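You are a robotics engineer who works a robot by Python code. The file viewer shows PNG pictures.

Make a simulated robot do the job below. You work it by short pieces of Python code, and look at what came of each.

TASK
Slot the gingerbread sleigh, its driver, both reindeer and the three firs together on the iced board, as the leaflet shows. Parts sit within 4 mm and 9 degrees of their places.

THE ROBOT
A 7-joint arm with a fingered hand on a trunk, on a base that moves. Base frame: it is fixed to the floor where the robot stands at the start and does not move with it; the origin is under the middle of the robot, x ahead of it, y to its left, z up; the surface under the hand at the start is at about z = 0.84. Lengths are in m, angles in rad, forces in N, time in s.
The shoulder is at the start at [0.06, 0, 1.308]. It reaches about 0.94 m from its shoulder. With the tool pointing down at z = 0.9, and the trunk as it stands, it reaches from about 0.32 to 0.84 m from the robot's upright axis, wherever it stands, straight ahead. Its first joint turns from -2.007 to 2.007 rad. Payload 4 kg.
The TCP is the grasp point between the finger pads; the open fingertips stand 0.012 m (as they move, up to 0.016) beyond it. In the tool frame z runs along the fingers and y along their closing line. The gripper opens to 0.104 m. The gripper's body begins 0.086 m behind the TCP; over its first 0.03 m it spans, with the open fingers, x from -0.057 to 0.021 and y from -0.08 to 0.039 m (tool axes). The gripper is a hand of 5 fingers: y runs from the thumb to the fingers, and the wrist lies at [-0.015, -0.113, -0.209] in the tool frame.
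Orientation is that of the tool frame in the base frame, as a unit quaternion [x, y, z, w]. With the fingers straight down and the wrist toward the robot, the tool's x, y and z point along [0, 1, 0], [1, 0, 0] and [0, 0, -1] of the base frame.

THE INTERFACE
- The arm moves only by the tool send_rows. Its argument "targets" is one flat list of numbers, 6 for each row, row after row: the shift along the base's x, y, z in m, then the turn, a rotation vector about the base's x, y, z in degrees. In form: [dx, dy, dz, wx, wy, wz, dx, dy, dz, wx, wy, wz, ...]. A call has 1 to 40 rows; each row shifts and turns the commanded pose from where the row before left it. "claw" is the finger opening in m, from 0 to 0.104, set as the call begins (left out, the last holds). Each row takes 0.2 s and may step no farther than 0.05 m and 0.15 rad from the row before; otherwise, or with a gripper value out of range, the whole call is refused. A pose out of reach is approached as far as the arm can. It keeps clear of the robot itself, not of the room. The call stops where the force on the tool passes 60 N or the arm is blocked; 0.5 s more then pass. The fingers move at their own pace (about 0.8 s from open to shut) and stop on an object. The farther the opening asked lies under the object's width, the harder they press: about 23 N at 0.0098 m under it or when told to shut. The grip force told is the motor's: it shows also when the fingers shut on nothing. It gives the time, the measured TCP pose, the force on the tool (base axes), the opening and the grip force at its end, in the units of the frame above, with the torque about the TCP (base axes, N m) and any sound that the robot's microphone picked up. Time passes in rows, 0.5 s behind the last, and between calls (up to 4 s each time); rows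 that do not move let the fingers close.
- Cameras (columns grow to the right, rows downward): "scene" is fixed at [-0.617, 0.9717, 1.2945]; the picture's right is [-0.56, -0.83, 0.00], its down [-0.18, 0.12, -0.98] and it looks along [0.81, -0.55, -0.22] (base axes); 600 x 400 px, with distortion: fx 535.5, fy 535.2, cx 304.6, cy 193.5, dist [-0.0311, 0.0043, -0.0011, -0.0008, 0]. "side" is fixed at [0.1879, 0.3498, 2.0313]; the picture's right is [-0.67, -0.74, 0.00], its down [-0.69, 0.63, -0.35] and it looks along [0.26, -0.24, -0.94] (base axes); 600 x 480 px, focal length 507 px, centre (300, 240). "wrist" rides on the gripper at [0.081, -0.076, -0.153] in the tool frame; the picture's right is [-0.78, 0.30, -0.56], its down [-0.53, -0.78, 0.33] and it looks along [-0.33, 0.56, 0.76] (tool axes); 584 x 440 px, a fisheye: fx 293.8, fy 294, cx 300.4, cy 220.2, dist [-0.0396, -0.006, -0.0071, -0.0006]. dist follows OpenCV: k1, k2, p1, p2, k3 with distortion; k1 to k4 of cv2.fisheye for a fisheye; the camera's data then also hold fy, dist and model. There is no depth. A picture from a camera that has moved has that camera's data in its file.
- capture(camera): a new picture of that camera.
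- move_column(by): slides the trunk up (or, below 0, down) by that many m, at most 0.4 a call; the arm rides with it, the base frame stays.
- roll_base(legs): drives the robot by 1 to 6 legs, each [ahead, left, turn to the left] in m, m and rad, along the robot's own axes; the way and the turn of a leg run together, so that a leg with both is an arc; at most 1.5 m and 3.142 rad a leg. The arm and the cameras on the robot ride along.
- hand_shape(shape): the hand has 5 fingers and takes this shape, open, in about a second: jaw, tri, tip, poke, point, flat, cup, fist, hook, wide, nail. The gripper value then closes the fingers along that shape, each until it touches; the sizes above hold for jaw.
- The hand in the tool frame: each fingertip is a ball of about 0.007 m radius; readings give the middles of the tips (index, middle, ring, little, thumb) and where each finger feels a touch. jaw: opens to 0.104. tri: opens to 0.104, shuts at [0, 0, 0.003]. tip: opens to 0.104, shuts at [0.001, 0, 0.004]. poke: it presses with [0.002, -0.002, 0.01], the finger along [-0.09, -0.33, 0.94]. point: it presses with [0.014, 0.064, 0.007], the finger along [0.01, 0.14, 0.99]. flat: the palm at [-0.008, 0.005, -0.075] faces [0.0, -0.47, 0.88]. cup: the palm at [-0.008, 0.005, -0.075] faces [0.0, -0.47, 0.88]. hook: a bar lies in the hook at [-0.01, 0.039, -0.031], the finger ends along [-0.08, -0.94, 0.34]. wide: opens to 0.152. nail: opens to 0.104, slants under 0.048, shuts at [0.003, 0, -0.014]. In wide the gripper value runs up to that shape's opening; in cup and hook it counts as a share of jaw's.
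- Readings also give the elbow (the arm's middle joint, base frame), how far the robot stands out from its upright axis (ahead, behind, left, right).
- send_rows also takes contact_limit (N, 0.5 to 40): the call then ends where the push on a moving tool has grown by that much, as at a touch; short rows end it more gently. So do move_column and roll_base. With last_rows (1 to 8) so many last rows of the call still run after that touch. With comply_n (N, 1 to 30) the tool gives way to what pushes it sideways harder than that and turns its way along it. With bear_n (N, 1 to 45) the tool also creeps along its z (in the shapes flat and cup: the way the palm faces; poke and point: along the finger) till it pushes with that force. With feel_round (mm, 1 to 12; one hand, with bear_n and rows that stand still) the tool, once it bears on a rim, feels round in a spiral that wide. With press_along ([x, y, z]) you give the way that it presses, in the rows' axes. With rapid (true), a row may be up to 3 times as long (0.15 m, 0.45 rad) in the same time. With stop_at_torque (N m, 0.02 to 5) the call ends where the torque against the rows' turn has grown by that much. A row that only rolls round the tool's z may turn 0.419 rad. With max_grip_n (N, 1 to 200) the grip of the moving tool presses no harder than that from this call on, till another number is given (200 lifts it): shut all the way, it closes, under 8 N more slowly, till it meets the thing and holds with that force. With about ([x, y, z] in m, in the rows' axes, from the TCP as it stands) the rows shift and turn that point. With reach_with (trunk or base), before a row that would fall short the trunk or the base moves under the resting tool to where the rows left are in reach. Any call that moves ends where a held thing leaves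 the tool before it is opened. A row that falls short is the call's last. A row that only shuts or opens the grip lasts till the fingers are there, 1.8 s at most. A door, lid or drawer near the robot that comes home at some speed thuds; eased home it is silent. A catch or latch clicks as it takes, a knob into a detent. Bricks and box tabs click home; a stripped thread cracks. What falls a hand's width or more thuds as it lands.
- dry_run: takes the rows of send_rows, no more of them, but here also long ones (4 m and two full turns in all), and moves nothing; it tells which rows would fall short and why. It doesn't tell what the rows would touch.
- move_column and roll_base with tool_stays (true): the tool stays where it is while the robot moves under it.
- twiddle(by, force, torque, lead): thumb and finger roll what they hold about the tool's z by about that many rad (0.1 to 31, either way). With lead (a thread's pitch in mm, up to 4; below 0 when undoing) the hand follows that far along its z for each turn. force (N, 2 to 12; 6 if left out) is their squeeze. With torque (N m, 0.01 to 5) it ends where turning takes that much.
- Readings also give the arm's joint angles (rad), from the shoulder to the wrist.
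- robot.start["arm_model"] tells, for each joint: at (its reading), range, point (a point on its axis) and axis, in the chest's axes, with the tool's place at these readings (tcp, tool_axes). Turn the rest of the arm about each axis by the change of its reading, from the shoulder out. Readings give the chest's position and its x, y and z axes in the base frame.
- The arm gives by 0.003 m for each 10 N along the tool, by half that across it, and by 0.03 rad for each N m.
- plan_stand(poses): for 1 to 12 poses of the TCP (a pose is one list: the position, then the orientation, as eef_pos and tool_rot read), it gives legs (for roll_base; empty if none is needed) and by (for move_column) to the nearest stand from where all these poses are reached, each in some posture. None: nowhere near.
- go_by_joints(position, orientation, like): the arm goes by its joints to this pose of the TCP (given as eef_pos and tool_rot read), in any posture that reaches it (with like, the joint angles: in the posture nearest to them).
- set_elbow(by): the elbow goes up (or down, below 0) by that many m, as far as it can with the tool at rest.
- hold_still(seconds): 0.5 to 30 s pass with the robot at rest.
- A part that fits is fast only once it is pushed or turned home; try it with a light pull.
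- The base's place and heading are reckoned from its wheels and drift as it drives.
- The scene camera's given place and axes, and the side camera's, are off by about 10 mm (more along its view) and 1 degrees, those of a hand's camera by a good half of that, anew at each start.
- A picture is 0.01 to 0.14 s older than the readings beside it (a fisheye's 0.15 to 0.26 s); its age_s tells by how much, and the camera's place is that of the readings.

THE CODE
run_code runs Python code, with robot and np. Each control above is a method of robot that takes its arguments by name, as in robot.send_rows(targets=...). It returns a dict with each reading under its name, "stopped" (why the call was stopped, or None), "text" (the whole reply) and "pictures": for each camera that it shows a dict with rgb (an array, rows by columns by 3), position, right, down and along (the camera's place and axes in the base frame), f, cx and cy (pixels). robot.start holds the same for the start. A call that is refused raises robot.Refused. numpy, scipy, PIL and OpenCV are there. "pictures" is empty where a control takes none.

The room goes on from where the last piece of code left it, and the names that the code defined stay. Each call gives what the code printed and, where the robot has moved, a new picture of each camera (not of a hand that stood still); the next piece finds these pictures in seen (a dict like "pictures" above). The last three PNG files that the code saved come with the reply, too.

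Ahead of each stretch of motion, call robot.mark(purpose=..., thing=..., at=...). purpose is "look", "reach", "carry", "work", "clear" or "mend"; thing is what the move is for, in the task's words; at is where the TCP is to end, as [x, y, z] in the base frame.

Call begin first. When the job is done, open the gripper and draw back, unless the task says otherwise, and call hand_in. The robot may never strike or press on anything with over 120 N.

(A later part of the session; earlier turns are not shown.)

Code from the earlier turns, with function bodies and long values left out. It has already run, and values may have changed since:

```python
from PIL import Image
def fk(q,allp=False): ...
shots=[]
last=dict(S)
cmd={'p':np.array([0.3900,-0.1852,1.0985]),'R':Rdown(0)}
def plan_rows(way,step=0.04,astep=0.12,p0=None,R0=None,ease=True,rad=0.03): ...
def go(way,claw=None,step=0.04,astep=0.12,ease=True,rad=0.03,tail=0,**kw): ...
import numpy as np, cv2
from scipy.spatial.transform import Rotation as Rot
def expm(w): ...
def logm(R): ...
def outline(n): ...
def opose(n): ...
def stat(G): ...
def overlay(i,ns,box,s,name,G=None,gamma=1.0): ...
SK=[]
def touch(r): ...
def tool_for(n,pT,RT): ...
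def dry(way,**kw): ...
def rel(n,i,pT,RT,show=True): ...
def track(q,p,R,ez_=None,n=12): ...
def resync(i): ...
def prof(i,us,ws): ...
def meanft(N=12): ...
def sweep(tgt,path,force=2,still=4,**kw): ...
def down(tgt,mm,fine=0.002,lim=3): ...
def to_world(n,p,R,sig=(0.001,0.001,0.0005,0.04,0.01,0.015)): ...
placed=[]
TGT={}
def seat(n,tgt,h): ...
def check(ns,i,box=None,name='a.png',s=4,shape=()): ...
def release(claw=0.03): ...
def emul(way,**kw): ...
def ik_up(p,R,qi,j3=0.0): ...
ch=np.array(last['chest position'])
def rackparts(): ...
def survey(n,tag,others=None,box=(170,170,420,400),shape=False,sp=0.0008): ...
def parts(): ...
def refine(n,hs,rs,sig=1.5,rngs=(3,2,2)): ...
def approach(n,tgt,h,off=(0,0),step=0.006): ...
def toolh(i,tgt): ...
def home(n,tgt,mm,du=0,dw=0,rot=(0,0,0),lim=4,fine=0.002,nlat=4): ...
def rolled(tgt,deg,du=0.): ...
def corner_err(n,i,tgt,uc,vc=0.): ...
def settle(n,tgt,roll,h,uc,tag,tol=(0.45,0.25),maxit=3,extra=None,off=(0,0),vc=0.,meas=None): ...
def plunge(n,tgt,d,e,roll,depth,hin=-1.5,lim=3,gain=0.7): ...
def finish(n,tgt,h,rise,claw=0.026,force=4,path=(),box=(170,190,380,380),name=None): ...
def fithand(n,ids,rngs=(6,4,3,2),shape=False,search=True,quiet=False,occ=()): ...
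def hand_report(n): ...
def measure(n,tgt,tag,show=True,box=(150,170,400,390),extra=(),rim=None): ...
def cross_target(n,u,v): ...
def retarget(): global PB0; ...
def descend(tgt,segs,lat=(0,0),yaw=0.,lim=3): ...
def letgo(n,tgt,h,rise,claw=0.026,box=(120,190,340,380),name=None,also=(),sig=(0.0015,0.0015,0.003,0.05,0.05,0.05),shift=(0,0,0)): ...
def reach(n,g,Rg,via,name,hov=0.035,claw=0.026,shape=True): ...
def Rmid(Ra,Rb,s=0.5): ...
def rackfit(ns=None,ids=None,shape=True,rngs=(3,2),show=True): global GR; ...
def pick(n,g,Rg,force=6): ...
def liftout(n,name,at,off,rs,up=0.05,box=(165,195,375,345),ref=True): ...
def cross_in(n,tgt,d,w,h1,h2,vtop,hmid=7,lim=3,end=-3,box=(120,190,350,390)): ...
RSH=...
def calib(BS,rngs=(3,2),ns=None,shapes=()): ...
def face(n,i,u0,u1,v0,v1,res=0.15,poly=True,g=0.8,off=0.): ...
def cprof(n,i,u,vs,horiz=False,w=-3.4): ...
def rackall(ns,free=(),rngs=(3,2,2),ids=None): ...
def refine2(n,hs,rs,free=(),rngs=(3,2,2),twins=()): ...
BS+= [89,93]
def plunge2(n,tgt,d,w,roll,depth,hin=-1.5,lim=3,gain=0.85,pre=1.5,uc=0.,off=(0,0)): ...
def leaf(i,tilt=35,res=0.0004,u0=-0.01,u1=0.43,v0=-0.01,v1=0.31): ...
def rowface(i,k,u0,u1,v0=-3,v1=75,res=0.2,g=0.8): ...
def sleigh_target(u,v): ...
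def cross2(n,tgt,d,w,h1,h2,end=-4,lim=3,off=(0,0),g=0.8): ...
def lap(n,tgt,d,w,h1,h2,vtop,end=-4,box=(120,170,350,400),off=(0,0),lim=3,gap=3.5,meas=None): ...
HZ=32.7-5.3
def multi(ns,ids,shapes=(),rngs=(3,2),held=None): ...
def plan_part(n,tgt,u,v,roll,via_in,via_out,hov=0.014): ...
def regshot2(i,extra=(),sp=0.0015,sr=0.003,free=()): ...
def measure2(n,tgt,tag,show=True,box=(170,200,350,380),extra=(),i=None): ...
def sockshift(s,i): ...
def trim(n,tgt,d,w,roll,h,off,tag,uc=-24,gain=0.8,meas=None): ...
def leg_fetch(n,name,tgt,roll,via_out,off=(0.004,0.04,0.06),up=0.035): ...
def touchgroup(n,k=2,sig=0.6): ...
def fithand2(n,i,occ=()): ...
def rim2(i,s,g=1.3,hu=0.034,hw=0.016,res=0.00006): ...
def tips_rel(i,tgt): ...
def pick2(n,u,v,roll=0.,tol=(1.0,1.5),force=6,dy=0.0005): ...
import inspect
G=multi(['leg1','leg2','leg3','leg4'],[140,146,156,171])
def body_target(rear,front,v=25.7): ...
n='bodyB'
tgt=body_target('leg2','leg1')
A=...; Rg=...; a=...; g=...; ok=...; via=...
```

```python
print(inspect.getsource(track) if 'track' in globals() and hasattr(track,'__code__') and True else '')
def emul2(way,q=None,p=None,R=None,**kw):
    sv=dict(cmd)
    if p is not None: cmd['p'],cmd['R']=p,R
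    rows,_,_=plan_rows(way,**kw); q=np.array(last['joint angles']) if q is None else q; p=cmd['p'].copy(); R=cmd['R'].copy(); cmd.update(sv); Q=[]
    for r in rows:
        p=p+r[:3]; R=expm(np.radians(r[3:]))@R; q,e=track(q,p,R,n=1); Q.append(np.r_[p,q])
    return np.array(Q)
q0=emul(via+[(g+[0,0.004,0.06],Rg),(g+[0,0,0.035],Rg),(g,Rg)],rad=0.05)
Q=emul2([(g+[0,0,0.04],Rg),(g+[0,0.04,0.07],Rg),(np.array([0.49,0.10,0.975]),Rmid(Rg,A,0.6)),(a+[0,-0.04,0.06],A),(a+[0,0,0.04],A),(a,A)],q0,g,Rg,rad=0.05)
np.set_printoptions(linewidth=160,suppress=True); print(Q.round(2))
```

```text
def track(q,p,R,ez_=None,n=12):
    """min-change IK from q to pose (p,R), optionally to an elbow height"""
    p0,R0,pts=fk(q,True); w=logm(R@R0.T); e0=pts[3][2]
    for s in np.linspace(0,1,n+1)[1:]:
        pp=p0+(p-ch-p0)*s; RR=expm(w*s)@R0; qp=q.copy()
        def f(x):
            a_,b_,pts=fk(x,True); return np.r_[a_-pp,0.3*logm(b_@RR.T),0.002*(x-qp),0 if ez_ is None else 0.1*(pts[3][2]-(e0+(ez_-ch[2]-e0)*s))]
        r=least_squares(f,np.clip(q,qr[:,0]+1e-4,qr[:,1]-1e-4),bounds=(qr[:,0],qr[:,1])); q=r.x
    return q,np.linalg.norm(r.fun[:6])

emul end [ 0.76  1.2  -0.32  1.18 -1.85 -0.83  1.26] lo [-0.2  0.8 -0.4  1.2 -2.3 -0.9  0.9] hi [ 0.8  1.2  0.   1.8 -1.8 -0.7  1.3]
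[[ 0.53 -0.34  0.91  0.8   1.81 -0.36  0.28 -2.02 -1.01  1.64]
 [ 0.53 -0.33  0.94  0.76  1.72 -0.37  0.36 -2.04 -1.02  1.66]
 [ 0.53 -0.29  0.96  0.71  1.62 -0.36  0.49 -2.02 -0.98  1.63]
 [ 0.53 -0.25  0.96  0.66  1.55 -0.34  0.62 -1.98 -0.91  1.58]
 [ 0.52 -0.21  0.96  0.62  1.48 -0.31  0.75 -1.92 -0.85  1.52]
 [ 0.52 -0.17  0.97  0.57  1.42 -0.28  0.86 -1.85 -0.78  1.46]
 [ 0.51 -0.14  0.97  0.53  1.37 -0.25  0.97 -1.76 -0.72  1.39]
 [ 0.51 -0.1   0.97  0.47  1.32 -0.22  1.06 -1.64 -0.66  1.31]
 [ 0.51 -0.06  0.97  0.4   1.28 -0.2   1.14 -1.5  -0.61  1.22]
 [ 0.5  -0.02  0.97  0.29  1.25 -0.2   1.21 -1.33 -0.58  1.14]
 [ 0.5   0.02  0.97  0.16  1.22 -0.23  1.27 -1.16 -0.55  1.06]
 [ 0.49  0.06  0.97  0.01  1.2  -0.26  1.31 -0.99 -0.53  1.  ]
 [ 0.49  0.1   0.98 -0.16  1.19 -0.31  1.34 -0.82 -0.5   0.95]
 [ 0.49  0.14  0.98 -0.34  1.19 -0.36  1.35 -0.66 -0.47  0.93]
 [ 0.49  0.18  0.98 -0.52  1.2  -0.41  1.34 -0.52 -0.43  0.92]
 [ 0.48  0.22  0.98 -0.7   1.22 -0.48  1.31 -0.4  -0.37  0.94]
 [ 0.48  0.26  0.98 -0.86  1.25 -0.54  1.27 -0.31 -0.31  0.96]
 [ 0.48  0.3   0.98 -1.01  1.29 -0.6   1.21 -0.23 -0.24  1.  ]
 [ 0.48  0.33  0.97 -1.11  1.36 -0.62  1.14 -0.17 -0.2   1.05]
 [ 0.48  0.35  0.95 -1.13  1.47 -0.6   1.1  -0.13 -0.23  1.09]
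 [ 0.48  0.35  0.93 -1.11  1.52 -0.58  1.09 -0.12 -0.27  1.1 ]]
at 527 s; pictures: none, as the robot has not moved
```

```python
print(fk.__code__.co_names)
qg=q0.copy(); q0=np.array(robot.start['arm_model']['at'])
print(fk(np.array(last['joint angles']))[0]+ch, last['eef_pos'])
Q=emul2([(g+[0,0,0.04],Rg),(g+[0,0.04,0.07],Rg),(np.array([0.49,0.10,0.975]),Rmid(Rg,A,0.6)),(a+[0,-0.04,0.06],A),(a+[0,0,0.04],A),(a,A)],qg,g,Rg,rad=0.05)
print(Q.round(2))
```

```text
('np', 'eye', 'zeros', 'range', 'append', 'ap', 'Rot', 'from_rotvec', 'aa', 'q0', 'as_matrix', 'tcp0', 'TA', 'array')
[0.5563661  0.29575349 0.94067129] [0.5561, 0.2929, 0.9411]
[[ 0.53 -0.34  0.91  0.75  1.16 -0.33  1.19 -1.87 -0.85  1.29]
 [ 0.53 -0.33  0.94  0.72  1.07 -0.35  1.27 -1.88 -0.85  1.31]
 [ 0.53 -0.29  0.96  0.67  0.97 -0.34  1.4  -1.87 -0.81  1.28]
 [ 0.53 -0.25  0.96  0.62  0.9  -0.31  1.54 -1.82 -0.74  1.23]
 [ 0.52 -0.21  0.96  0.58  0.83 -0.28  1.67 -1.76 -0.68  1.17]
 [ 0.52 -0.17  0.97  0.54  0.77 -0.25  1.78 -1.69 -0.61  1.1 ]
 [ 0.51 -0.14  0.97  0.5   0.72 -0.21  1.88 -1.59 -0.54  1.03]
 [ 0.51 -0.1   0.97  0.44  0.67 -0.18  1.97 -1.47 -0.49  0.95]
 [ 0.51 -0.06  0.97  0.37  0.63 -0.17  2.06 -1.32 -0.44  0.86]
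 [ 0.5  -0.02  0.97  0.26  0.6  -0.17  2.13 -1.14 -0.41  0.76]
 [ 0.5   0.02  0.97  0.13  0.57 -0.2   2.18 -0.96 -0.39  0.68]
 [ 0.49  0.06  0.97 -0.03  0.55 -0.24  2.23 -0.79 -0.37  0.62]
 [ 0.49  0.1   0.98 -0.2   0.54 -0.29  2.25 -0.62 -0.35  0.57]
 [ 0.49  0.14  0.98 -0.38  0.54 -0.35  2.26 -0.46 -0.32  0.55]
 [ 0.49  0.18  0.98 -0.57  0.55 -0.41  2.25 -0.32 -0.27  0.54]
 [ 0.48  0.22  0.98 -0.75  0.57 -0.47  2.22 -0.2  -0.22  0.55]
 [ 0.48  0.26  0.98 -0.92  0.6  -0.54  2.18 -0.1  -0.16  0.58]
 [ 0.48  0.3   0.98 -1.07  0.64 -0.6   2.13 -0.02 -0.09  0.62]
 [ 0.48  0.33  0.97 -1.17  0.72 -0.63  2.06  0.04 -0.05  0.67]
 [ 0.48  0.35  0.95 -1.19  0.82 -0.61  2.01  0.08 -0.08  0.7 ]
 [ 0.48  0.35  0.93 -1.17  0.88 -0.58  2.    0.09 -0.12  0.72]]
at 527 s; pictures: none, as the robot has not moved
```

```python
i=reach(n,g,Rg,via,'reindeer body (1 of 2)',hov=0.04,claw=0.026,shape=False); RSH.append(i)
```

```text
emul end [ 0.76  1.2  -0.32  1.18 -1.85 -0.83  1.26] lo [-0.2  0.8 -0.4  1.2 -2.3 -0.9  0.9] hi [ 0.8  1.2  0.   1.8 -1.8 -0.7  1.3]
dry: every row is in reach
t 531.8 pos [0.5327, -0.3396, 0.9311] err [1.5 0.8 0.2] rot err [0.16 0.01 0.2 ] F [-0.2, 0.9, 0.2] T [-0.01, 0.0, 0.03] gap 0.0276 grip 0.1 | stopped: None
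     ["joints allow a turn about the tool's z of: [1.047, -1.222]"]
[0.738, 1.112, -0.333, 1.225, -1.88, -0.852, 1.3]
bodyA@172:169/191 0.13 bodyB@172:184/214 0.11 ant2@172:100/101 0.40 [ 0.2 -0.  -0.3 -0.6  0.1  0.8]
bodyB [ 0.5274 -0.3065  0.8459] [0.09 0.05 0.03]
[[-30.0, 0.0], [-28.4, 2.0], [-28.6, 10.7], [-19.5, 10.6], [-19.5, 2.0], [-18.1, -0.0], [18.0, 0.0], [19.5, 2.0], [19.4, 10.7], [28.5, 10.5], [28.4, 2.0], [30.0, 0.0], [38.2, 0.0], [44.4, 19.3], [45.9, 37.0], [61.1, 39.9], [61.6, 48.0], [47.5, 58.4], [40.5, 58.6], [39.8, 56.0], [40.1, 48.0], [31.8, 48.4], [31.6, 55.0], [29.9, 58.5], [23.9, 58.8], [19.9, 27.9], [-37.4, 27.0], [-47.2, 34.7], [-41.2, 0.0]]
at 532 s; pictures: scene, wrist, side, a.png
```

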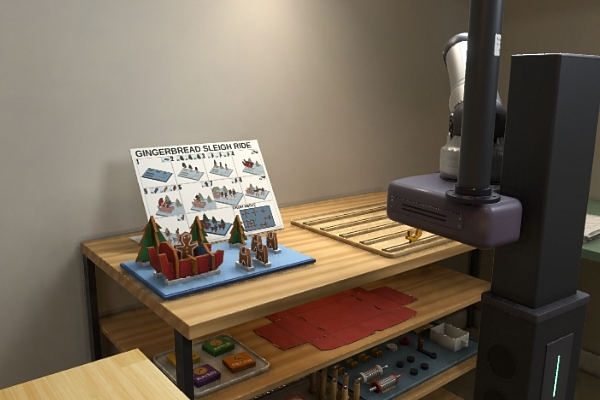

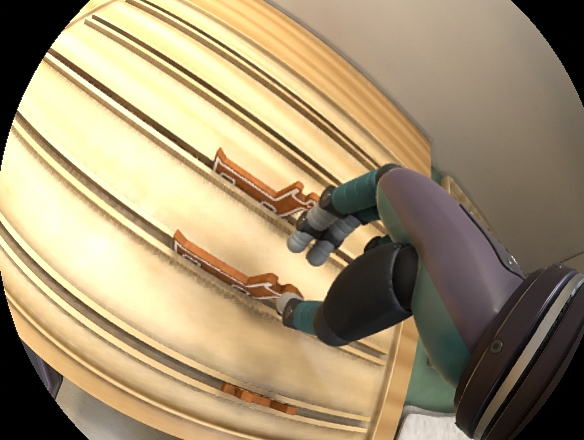

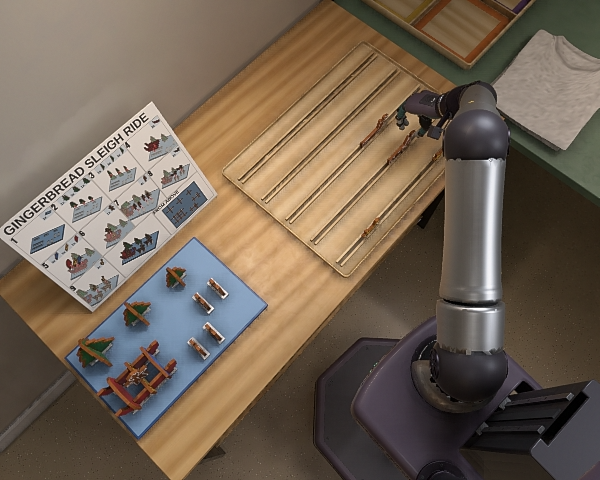

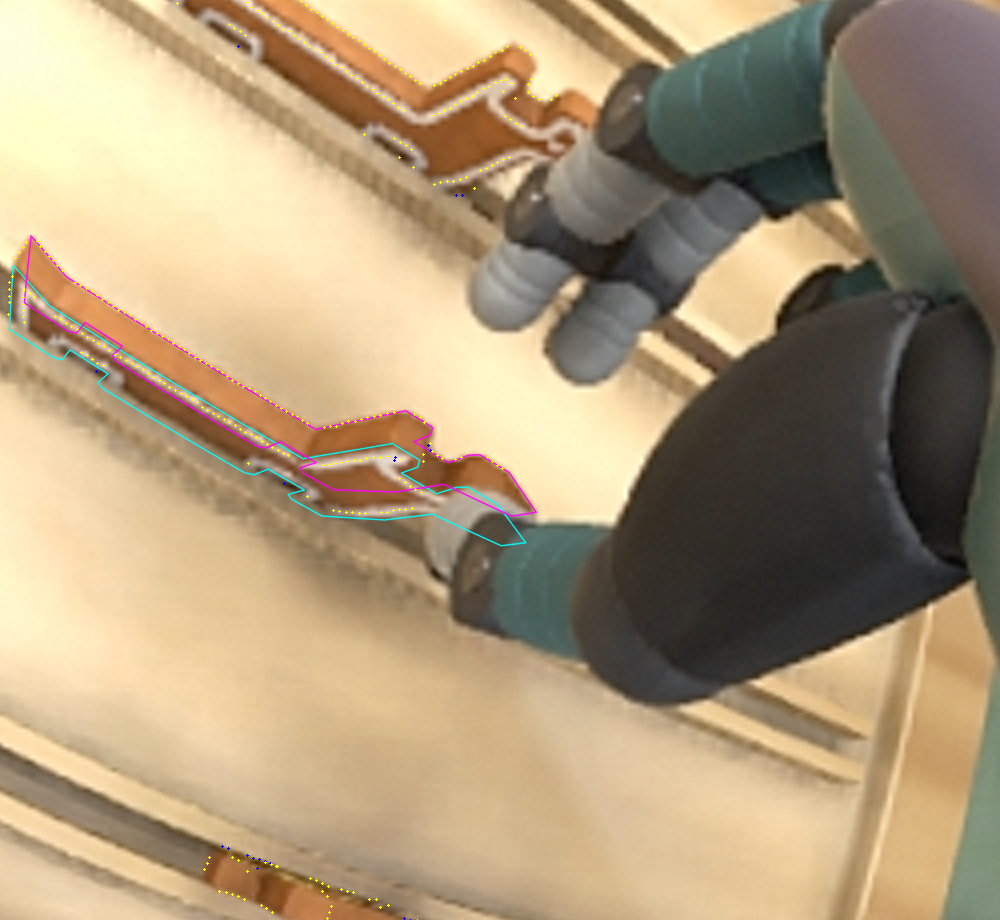

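```python
i=pick2(n,34,39.5,tol=(1.6,2.0)); overlay(i,[n+'_r'],(130,190,350,340),5,'a.png',gamma=0.8)
```

```text
t 533.6 pos [0.5313, -0.3425, 0.8899] err [ 0.1 -2.1  0.5] rot err [ 0.25 -0.07 -0.29] F [-0.4, -0.1, -0.9] T [0.03, 0.01, 0.01] gap 0.0276 grip 0.0 | stopped: None
     ["joints allow a turn about the tool's z of: [3.142, -1.047]"]
   at [ 1.8 -1.  -0.2] bodyB@173:231/267 0.13
t 534.5 pos [0.531, -0.3413, 0.8896] err [-0.1 -0.6  0.2] rot err [ 0.06 -0.13 -0.07] F [0.2, 0.9, -0.1] T [0.01, -0.01, -0.01] gap 0.0276 grip 0.1 | stopped: None
     ["joints allow a turn about the tool's z of: [3.142, -1.047]"]
t 536.4 pos [0.5316, -0.3405, 0.8886] err [ 0.5  0.2 -0.8] rot err [ 0.06 -0.13 -0.07] F [0.7, 0.7, 0.1] T [0.0, -0.02, -0.02] gap 0.0039 grip 5.8 | stopped: None
     ['mean force: [0.23, 0.09, 0.23]', 'touch: [[0.0092, 0.0011, 0.0048], [-0.0096, 0.0013, 0.0042], -, -, [-0.0003, -0.0054, 0.0021]]', "joints allow a turn about the tool's z of: [3.142, -1.047]"]
bodyB in tool [34.4 -0.6 43. ] turned [0. 0. 0.] pinch at [34.4 -0.  38.9]
['touch: [[0.0084, 0.0013, 0.004], [-0.009, 0.0003, 0.0034], -, -, [-0.0008, -0.006, 0.0023]]']
at 537 s; pictures: scene, wrist, side, a.png
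```

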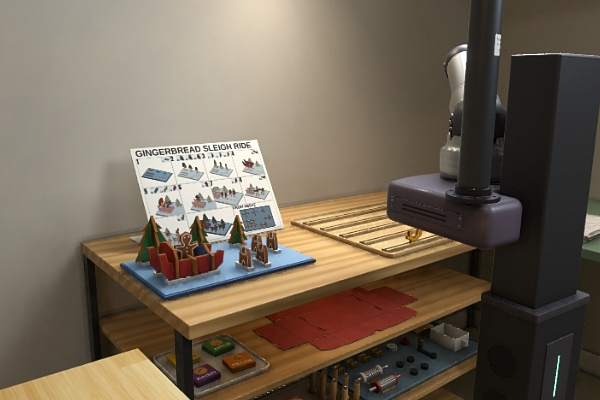

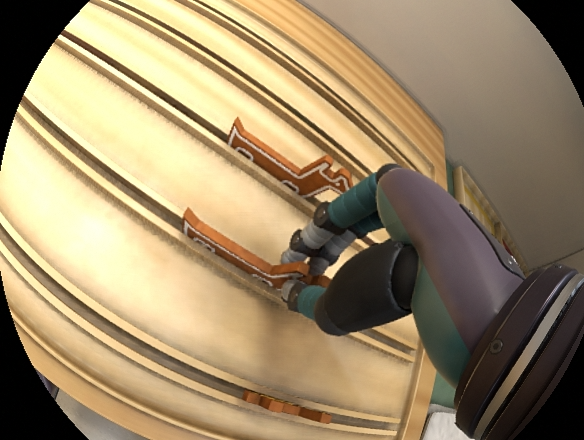

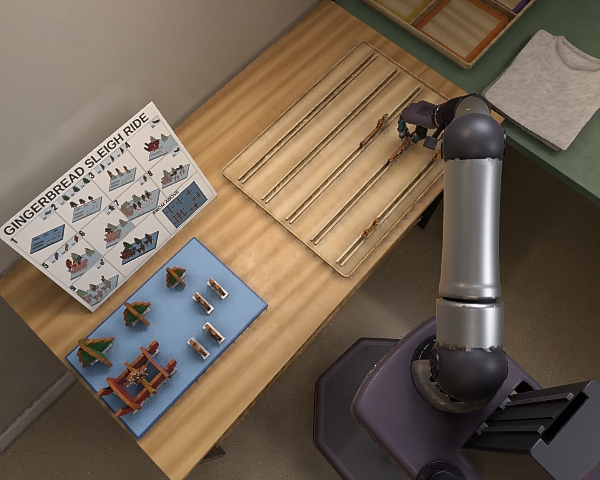

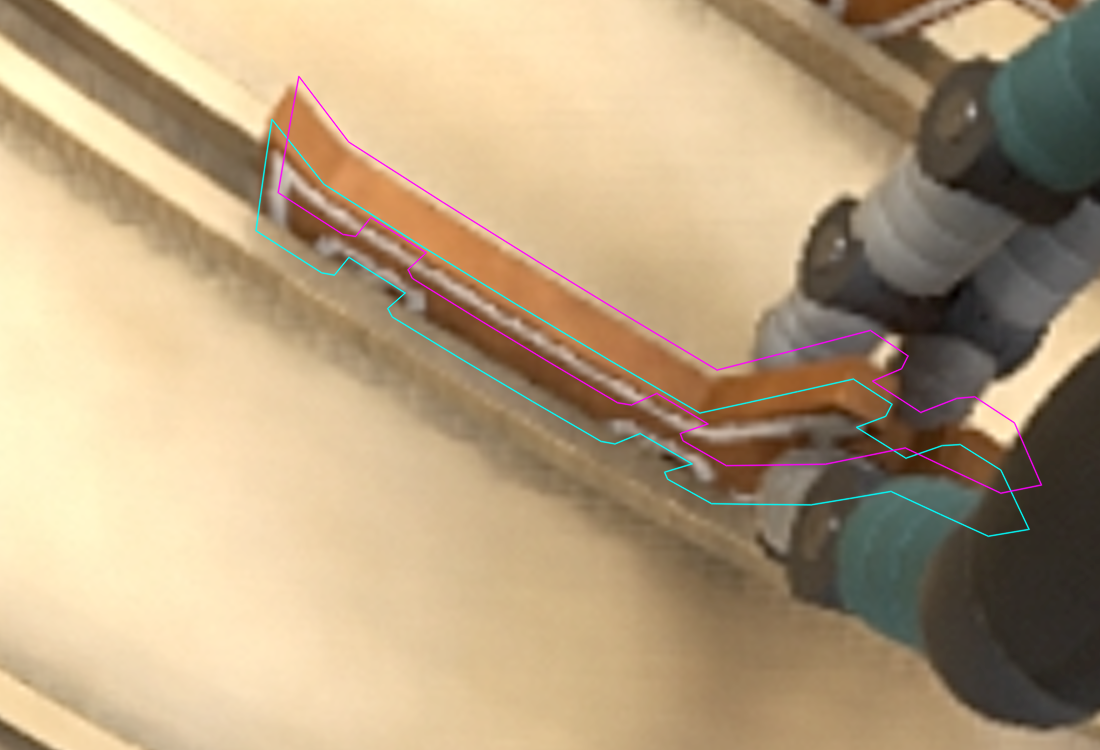

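```python
i=liftout(n,'reindeer body (1 of 2)',a,(-0.004,0.04,0.065),None,up=0.04,box=(150,190,350,330),ref=False)
G=fithand2(n,i); overlay(i,[n],(150,190,350,330),5,'a.png',G,gamma=0.8)
```

```text
t 538.5 pos [0.5283, -0.2997, 0.9546] err [1.  1.1 0.8] rot err [-0.05 -0.11 -0.08] F [-0.4, -0.8, -0.8] T [0.01, 0.02, -0.01] gap 0.0038 grip 6.2 | stopped: None
     ['touch: [[0.0097, 0.001, 0.0046], [-0.0095, 0.0014, 0.0042], -, -, [-0.0004, -0.0064, 0.0024]]', "joints allow a turn about the tool's z of: [0.873, -1.745]"]
bodyB in tool [33.5 -1.4 44.1] turned [ 0.5 -1.3 -1.9] pinch at [34.4  2.2 39.2]
    bodyB@175:260/328 0.14
['touch: [[0.0092, 0.0006, 0.0044], [-0.0094, 0.0003, 0.0036], -, -, [0.0005, -0.0064, 0.0008]]']
bodyB in tool [33.5 -1.3 44.2] turned [ 0.5 -1.1 -1.8] pinch at [34.4  2.1 39.5]
    bodyB@175:261/328 0.15 220 touch [0.2 1.1] [0.15 0.13 0.28 0.17 0.28 0.14]
at 539 s; pictures: scene, wrist, side, a.png
```

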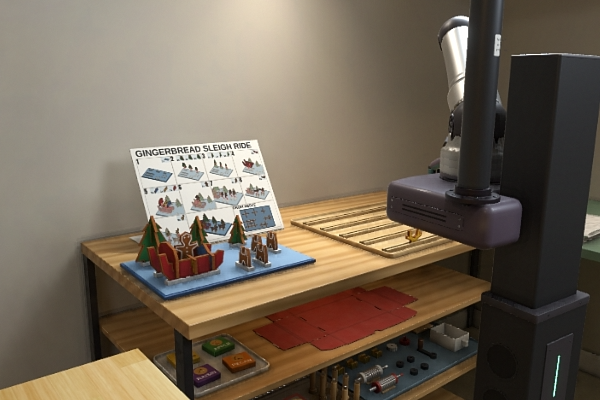

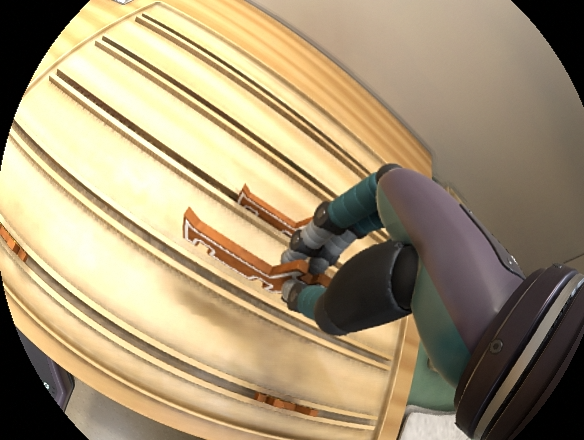

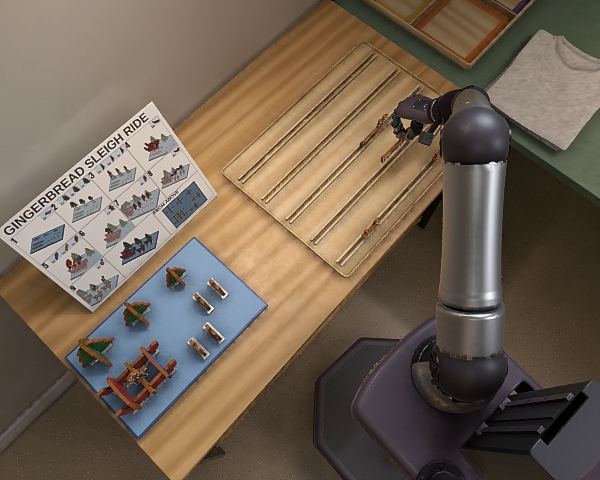

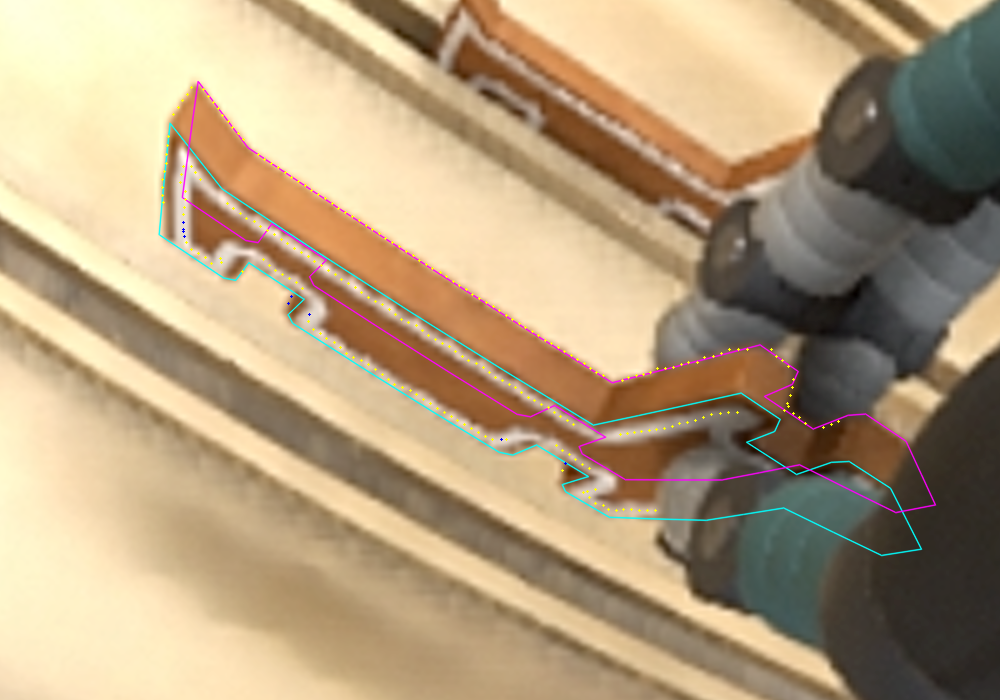

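```python
a,A=tool_for(n,tgt[0]+tgt[1][:,2]*0.034,tgt[1])
way=[(np.array([0.49,0.10,0.985]),Rmid(cmd['R'],A,0.6)),(a+[0.002,-0.05,0.024],A),(a+[0,0,0.014],A),(a,A)]
emul(way,rad=0.04)
if dry(way,rad=0.04):
    r=go(way,rad=0.04); print(r['joint angles'])
    i,d,w=measure(n,tgt,n+'_hover',extra=placed,box=(130,170,370,370))
```

```text
emul end [-1.13  0.76 -0.56  2.02 -0.02 -0.08  0.73] lo [-1.1  0.5 -0.6  1.4 -1.9 -0.8  0.6] hi [ 0.7  1.  -0.1  2.3 -0.  -0.1  1.3]
dry: every row is in reach
t 543.8 pos [0.4828, 0.3488, 0.9588] err [-0.  -0.7  1. ] rot err [-0.26 -0.13 -0.07] F [0.5, -0.6, 0.0] T [0.01, 0.04, 0.01] gap 0.0029 grip 5.8 | stopped: None
     ['touch: [[0.009, 0.001, 0.0039], [-0.0084, 0.0011, 0.0039], -, -, [0.0002, -0.0056, 0.003]]', "joints allow a turn about the tool's z of: [3.142, -0.873]"]
[-1.117, 0.766, -0.55, 2.014, 0.161, -0.079, 0.548]
bodyB in tool [35.1 -2.9 43.1] turned [-2.5  1.1 -1.8] pinch at [34.3  1.7 39.8]
    bodyB@176:256/341 0.16
    board fit 1816 0.26 [ 1.4  0.1  0.8  0.4  7.3 -1.9] tool [35.55  2.79 78.72]
REL bodyB offset u,w,v mm [-0.18 -1.62 36.25] rot deg [-3.23  1.96 -0.04]
at 544 s; pictures: scene, wrist, side, a.png
```

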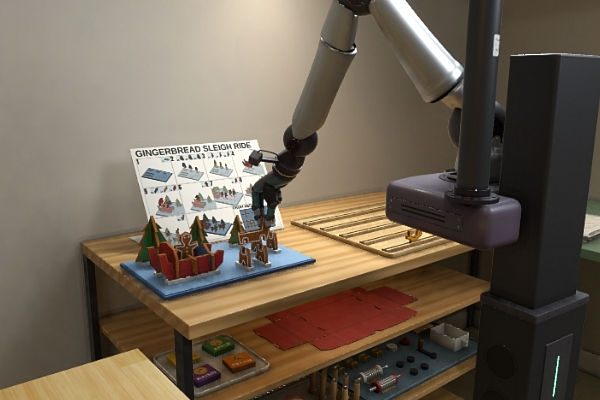

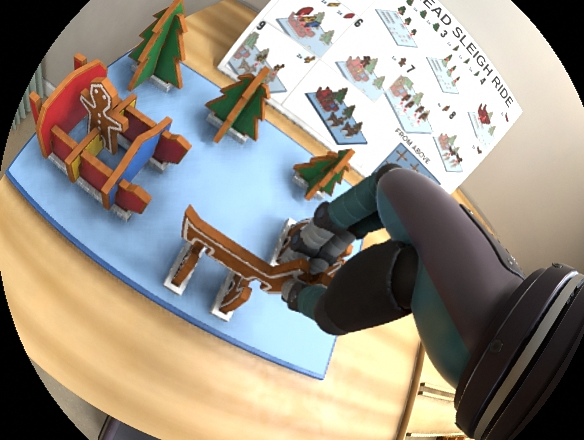

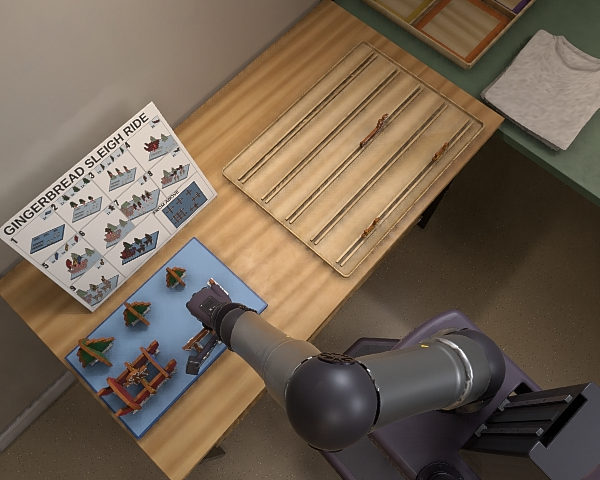

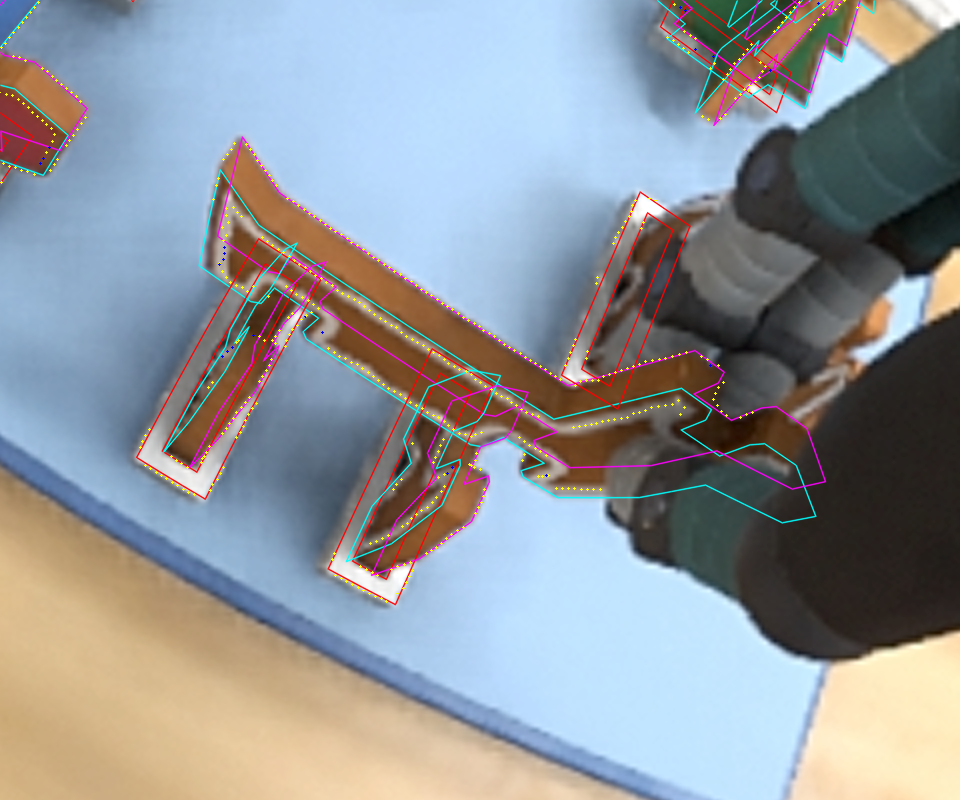

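```python
G=fithand2(n,i,occ=placed+SK); d,w=rel(n,i,*tgt); print(corner_err(n,i,tgt,-24,0).round(2),corner_err(n,i,tgt,24,0).round(2), touch(last))
a1=overlay(175,[],(170,195,345,315),5,None,gamma=0.8); a2=overlay(176,[],(170,195,345,315),5,None,gamma=0.8); Image.fromarray(np.vstack([a1,a2])).save('a.png')
overlay(i,[n,'leg1','leg2'],(160,195,345,330),6,'b.png',G,gamma=0.8)
```

```text
bodyB in tool [35.2 -3.  43.1] turned [-2.5  1.3 -1.7] pinch at [34.3  1.6 39.8]
    bodyB@176:254/341 0.16 206 touch [0.3 0.4] [0.17 0.16 0.31 0.18 0.28 0.17]
REL bodyB offset u,w,v mm [-0.29 -1.67 36.32] rot deg [-3.27  2.1   0.03]
[-0.27 -1.65 37.2 ] [-0.3  -1.68 35.44] ['touch: [[0.0092, 0.0016, 0.004], [-0.0091, 0.0008, 0.0045], -, -, [0.0, -0.0059, 0.0023]]']
at 544 s; pictures: a.png, b.png
```

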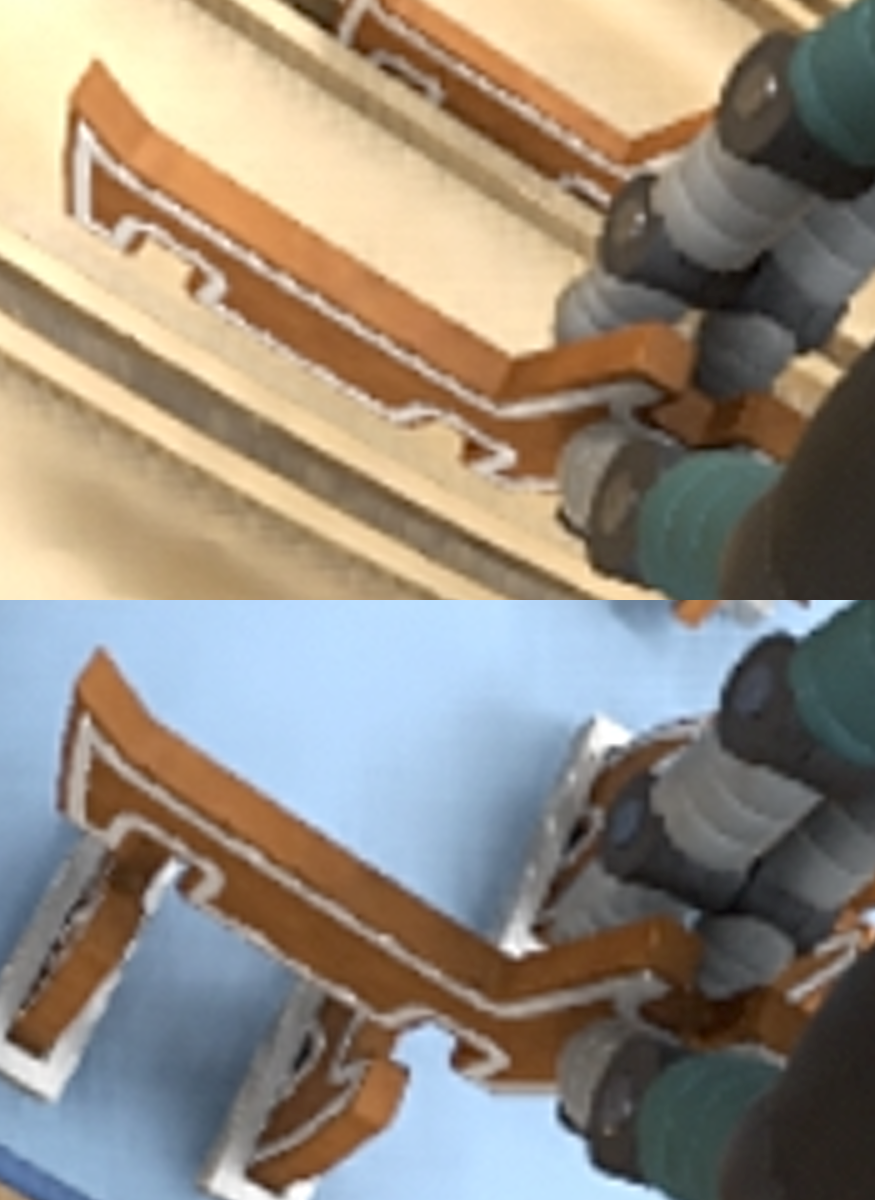

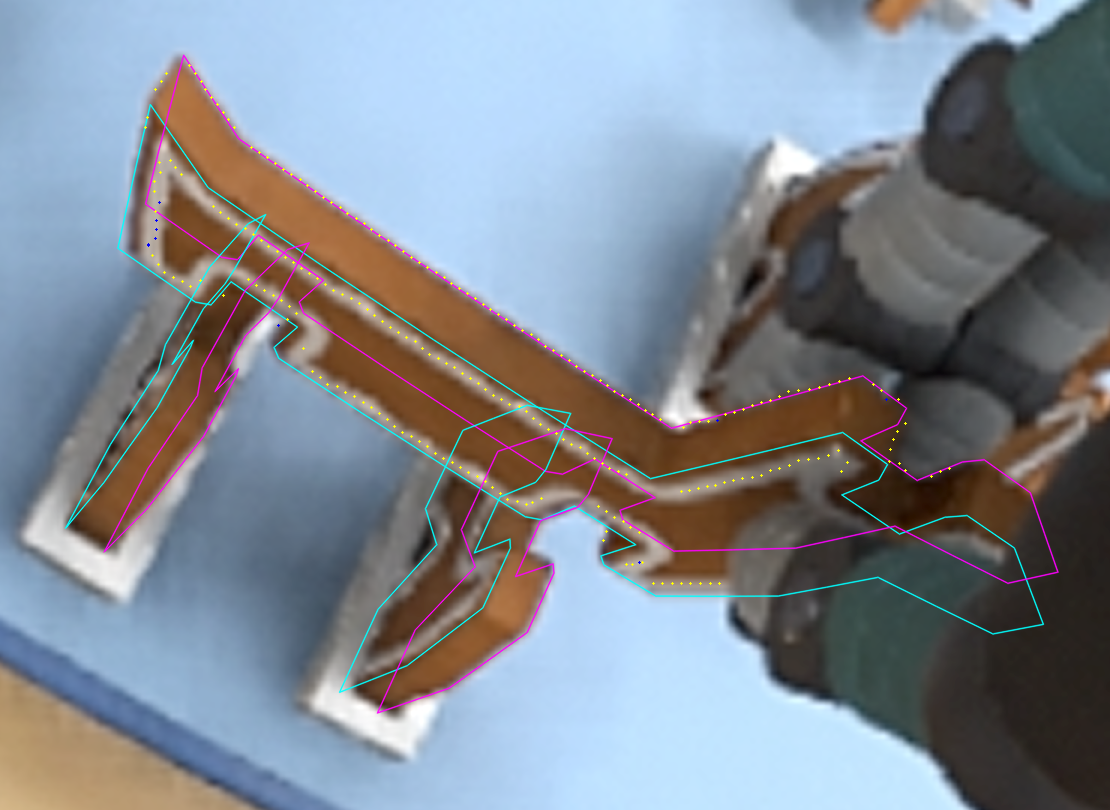

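```python
r,d,w=lap(n,tgt,d,w,25,14.3,10.6,end=-1.5,box=(130,170,370,370),off=(0,0.3),lim=2)
```

```text
t 546.0 pos [0.4853, 0.3512, 0.9388] err [ 1.1  2.9 -1.8] rot err [-0.07 -0.26  0.01] F [0.2, -0.8, 0.2] T [0.02, -0.03, -0.01] gap 0.0036 grip 5.9 | stopped: None
     ['touch: [[0.0091, 0.0012, 0.0042], [-0.009, 0.0008, 0.0025], -, -, [-0.0014, -0.0067, 0.0027]]', "joints allow a turn about the tool's z of: [3.142, -0.873]"]
   went down 20.0
bodyB in tool [33.8 -3.5 43.7] turned [-2.7 -0.5 -1.5] pinch at [34.2  1.9 39.4]
    bodyB@177:249/335 0.13
    board fit 1850 0.28 [ 0.4 -0.4  1.7  1.2  3.9 -2.1] tool [33.75  4.46 60.16]
REL bodyB offset u,w,v mm [-0.74 -0.45 17.12] rot deg [-3.41  0.32  0.23]
   slot top [-0.68  0.18 27.71]
t 549.4 pos [0.4848, 0.3489, 0.9242] err [0. 0. 0.] rot err [-0.08 -0.26  0.04] F [-1.5, 0.3, 0.9] T [0.03, 0.05, -0.02] gap 0.0027 grip 5.7 | stopped: stopped in row 11: the force on the tool changed by as much as was asked; the commanded pose now lies on the row's line, as far along as the tool got
     ['touch: [[0.0092, 0.0017, 0.0037], [-0.0096, 0.0009, 0.0038], -, -, [-0.0003, -0.0058, 0.0027]]', "joints allow a turn about the tool's z of: [3.142, -0.873]", "stopped in row 11: the force on the tool changed by as much as was asked; the commanded pose now lies on the row's line, as far along as the tool got"]
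   went down 14.6
bodyB in tool [35.  -4.7 42. ] turned [-3.3  1.1 -0.5] pinch at [34.4  2.1 38.8]
    bodyB@178:238/301 0.14
    board fit 1919 0.31 [ 0.3  0.   0.6 -1.6  5.1 -0.4] tool [35.29  4.64 44.28]
REL bodyB offset u,w,v mm [-0.35 -1.53  3.02] rot deg [-4.05  1.98  1.27]
t 549.9 pos [0.4848, 0.3489, 0.9242] err [-0.   0.1 -0.4] rot err [-0.09 -0.3   0.01] F [-0.5, -0.5, 0.5] T [-0.04, 0.01, 0.02] gap 0.0027 grip 6.2 | stopped: None
     ['mean force: [-0.54, -0.22, 1.6]', 'touch: [[0.0092, 0.0003, 0.0041], [-0.0091, 0.0011, 0.0042], -, -, [-0.0004, -0.0058, 0.0029]]']
at 550 s; pictures: scene, wrist, side, a.png
```

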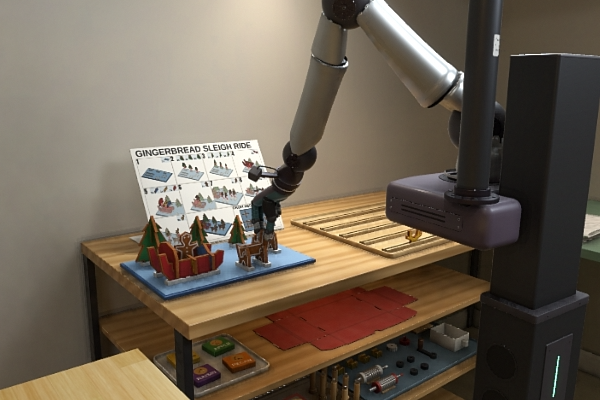

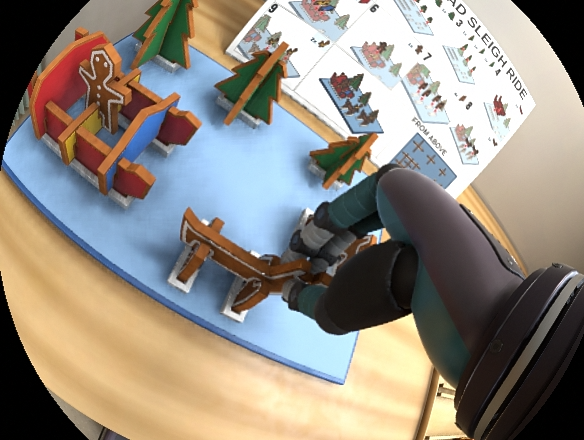

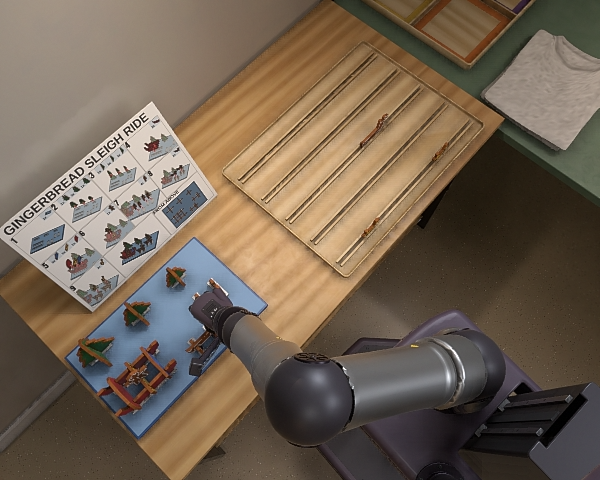

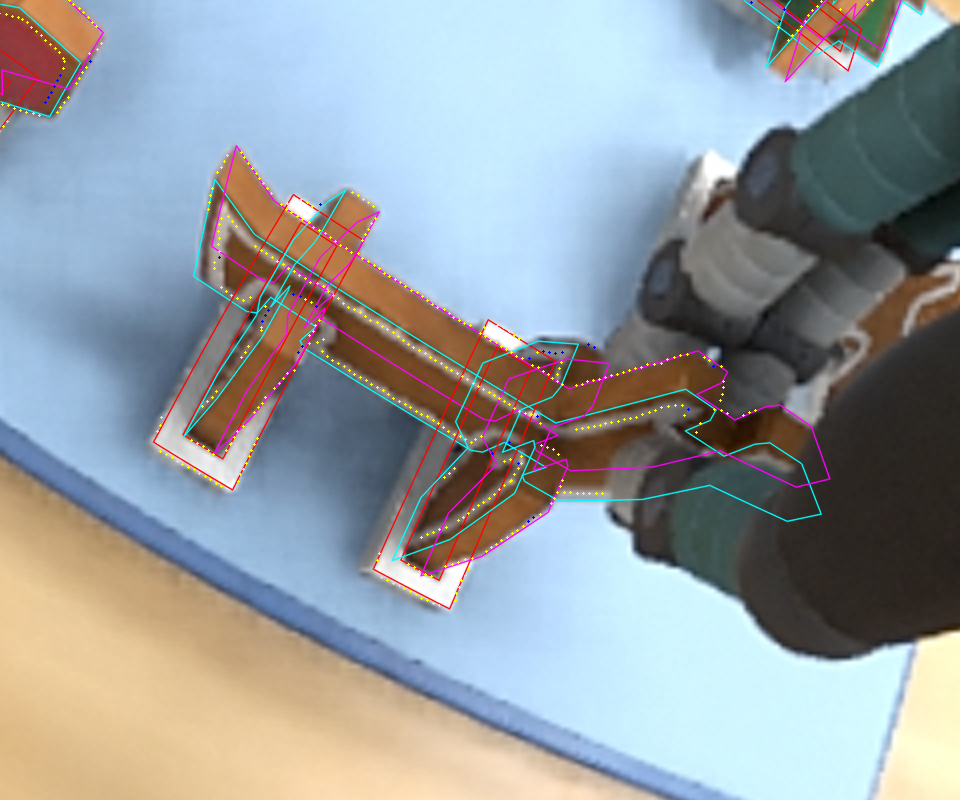

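```python
robot.mark(purpose='work',thing='reindeer body (1 of 2): press home',at=list(cmd['p']))
z0=last['eef_pos'][2]; r=sweep(tgt,[(0,-2.0,0,4)],force=2.5,still=3); print('sank',1000*(z0-r['eef_pos'][2]))
i,d,w=measure(n,tgt,n+'_home',extra=placed,box=(130,170,370,370)); print(last['mean force'])
```

```text
t 551.5 pos [0.4843, 0.3493, 0.9229] err [0. 0. 0.] rot err [-0.01 -0.38  0.01] F [0.2, 0.0, 1.5] T [0.02, -0.02, 0.0] gap 0.0027 grip 6.1 | stopped: None
     ['mean force: [0.42, 0.13, 2.44]', 'touch: [[0.0096, 0.0008, 0.0038], [-0.0088, 0.0011, 0.0035], -, -, [0.0003, -0.0053, 0.0028]]', "joints allow a turn about the tool's z of: [3.142, -0.873]"]
sank 1.2999999999999678
bodyB in tool [35.2 -1.9 41.4] turned [-0.1  1.3 -1.5] pinch at [34.4  2.2 38.1]
    bodyB@179:224/298 0.17
    board fit 1915 0.3 [-0.2 -0.8  1.9  0.1  5.3 -0.5] tool [35.45  2.3  43.89]
REL bodyB offset u,w,v mm [-0.4  -1.06  3.13] rot deg [-0.81  2.19  0.18]
[0.65, -0.34, 2.03]
at 552 s; pictures: scene, wrist, side, a.png
```

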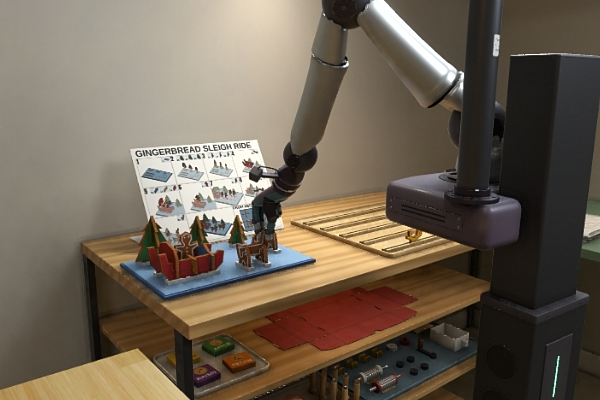

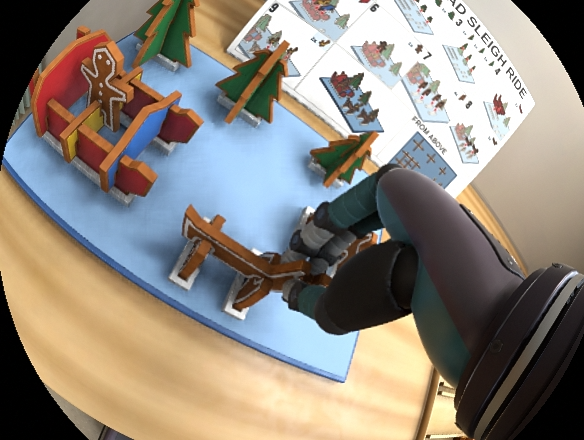

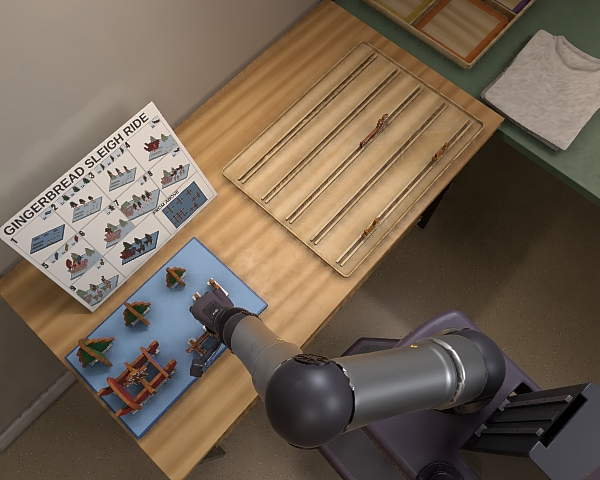

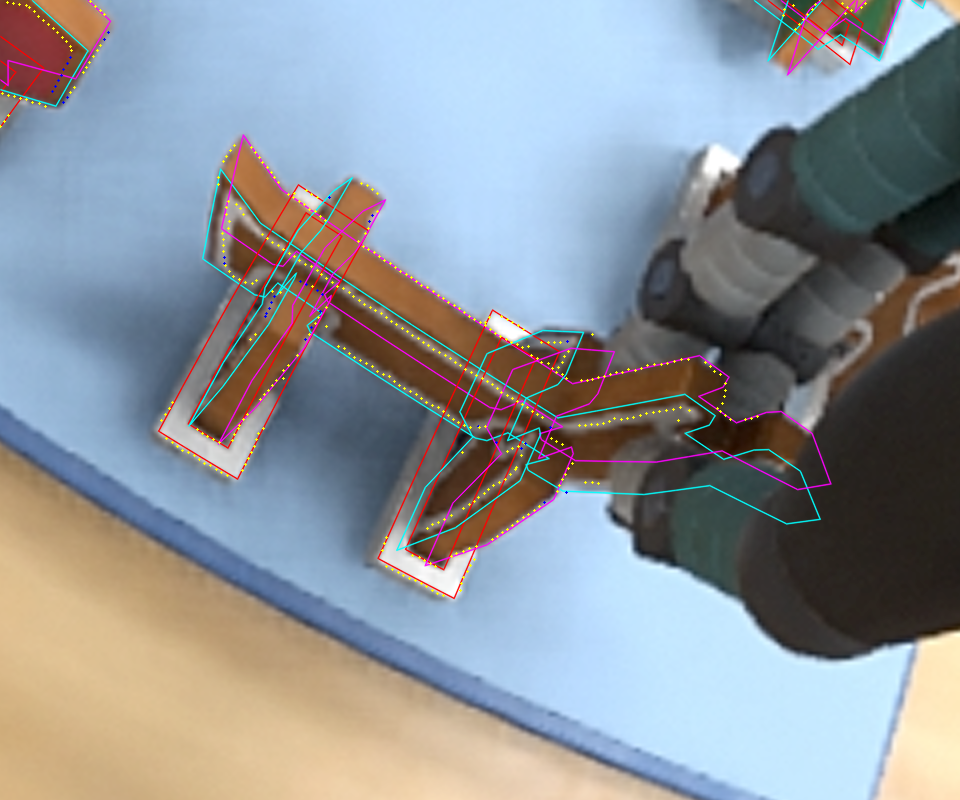

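```python
i=letgo(n,tgt,1.5,0.045,claw=0.026,box=(130,170,370,370),name='reindeer body (1 of 2)'); BS.append(i)
Image.fromarray(face(n,i,-55,70,-30,68,res=0.14)).save('b.png')
```

```text
t 553.7 pos [0.4833, 0.3493, 0.9224] err [ 0.8  0.8 -1.9] rot err [ 0.01 -0.32  0.03] F [-0.1, -0.3, -0.6] T [-0.02, -0.02, -0.01] gap 0.0253 grip 0.1 | stopped: None
     ['mean force: [0.19, -0.05, 0.69]', "joints allow a turn about the tool's z of: [3.142, -0.873]"]
t 554.9 pos [0.4833, 0.3509, 0.967] err [ 0.8  2.4 -2.3] rot err [-0.08 -0.24  0.03] F [0.8, 0.5, -0.5] T [-0.02, 0.04, -0.02] gap 0.0253 grip 0.2 | stopped: None
     ["joints allow a turn about the tool's z of: [3.142, -4.189]"]
PLACED bodyB offset [ 0.54 -0.28  0.37] rot [ 0.11 -0.19 -0.18]
     bodyB@180:164/255 0.15
at 555 s; pictures: scene, wrist, side, a.png, b.png
```

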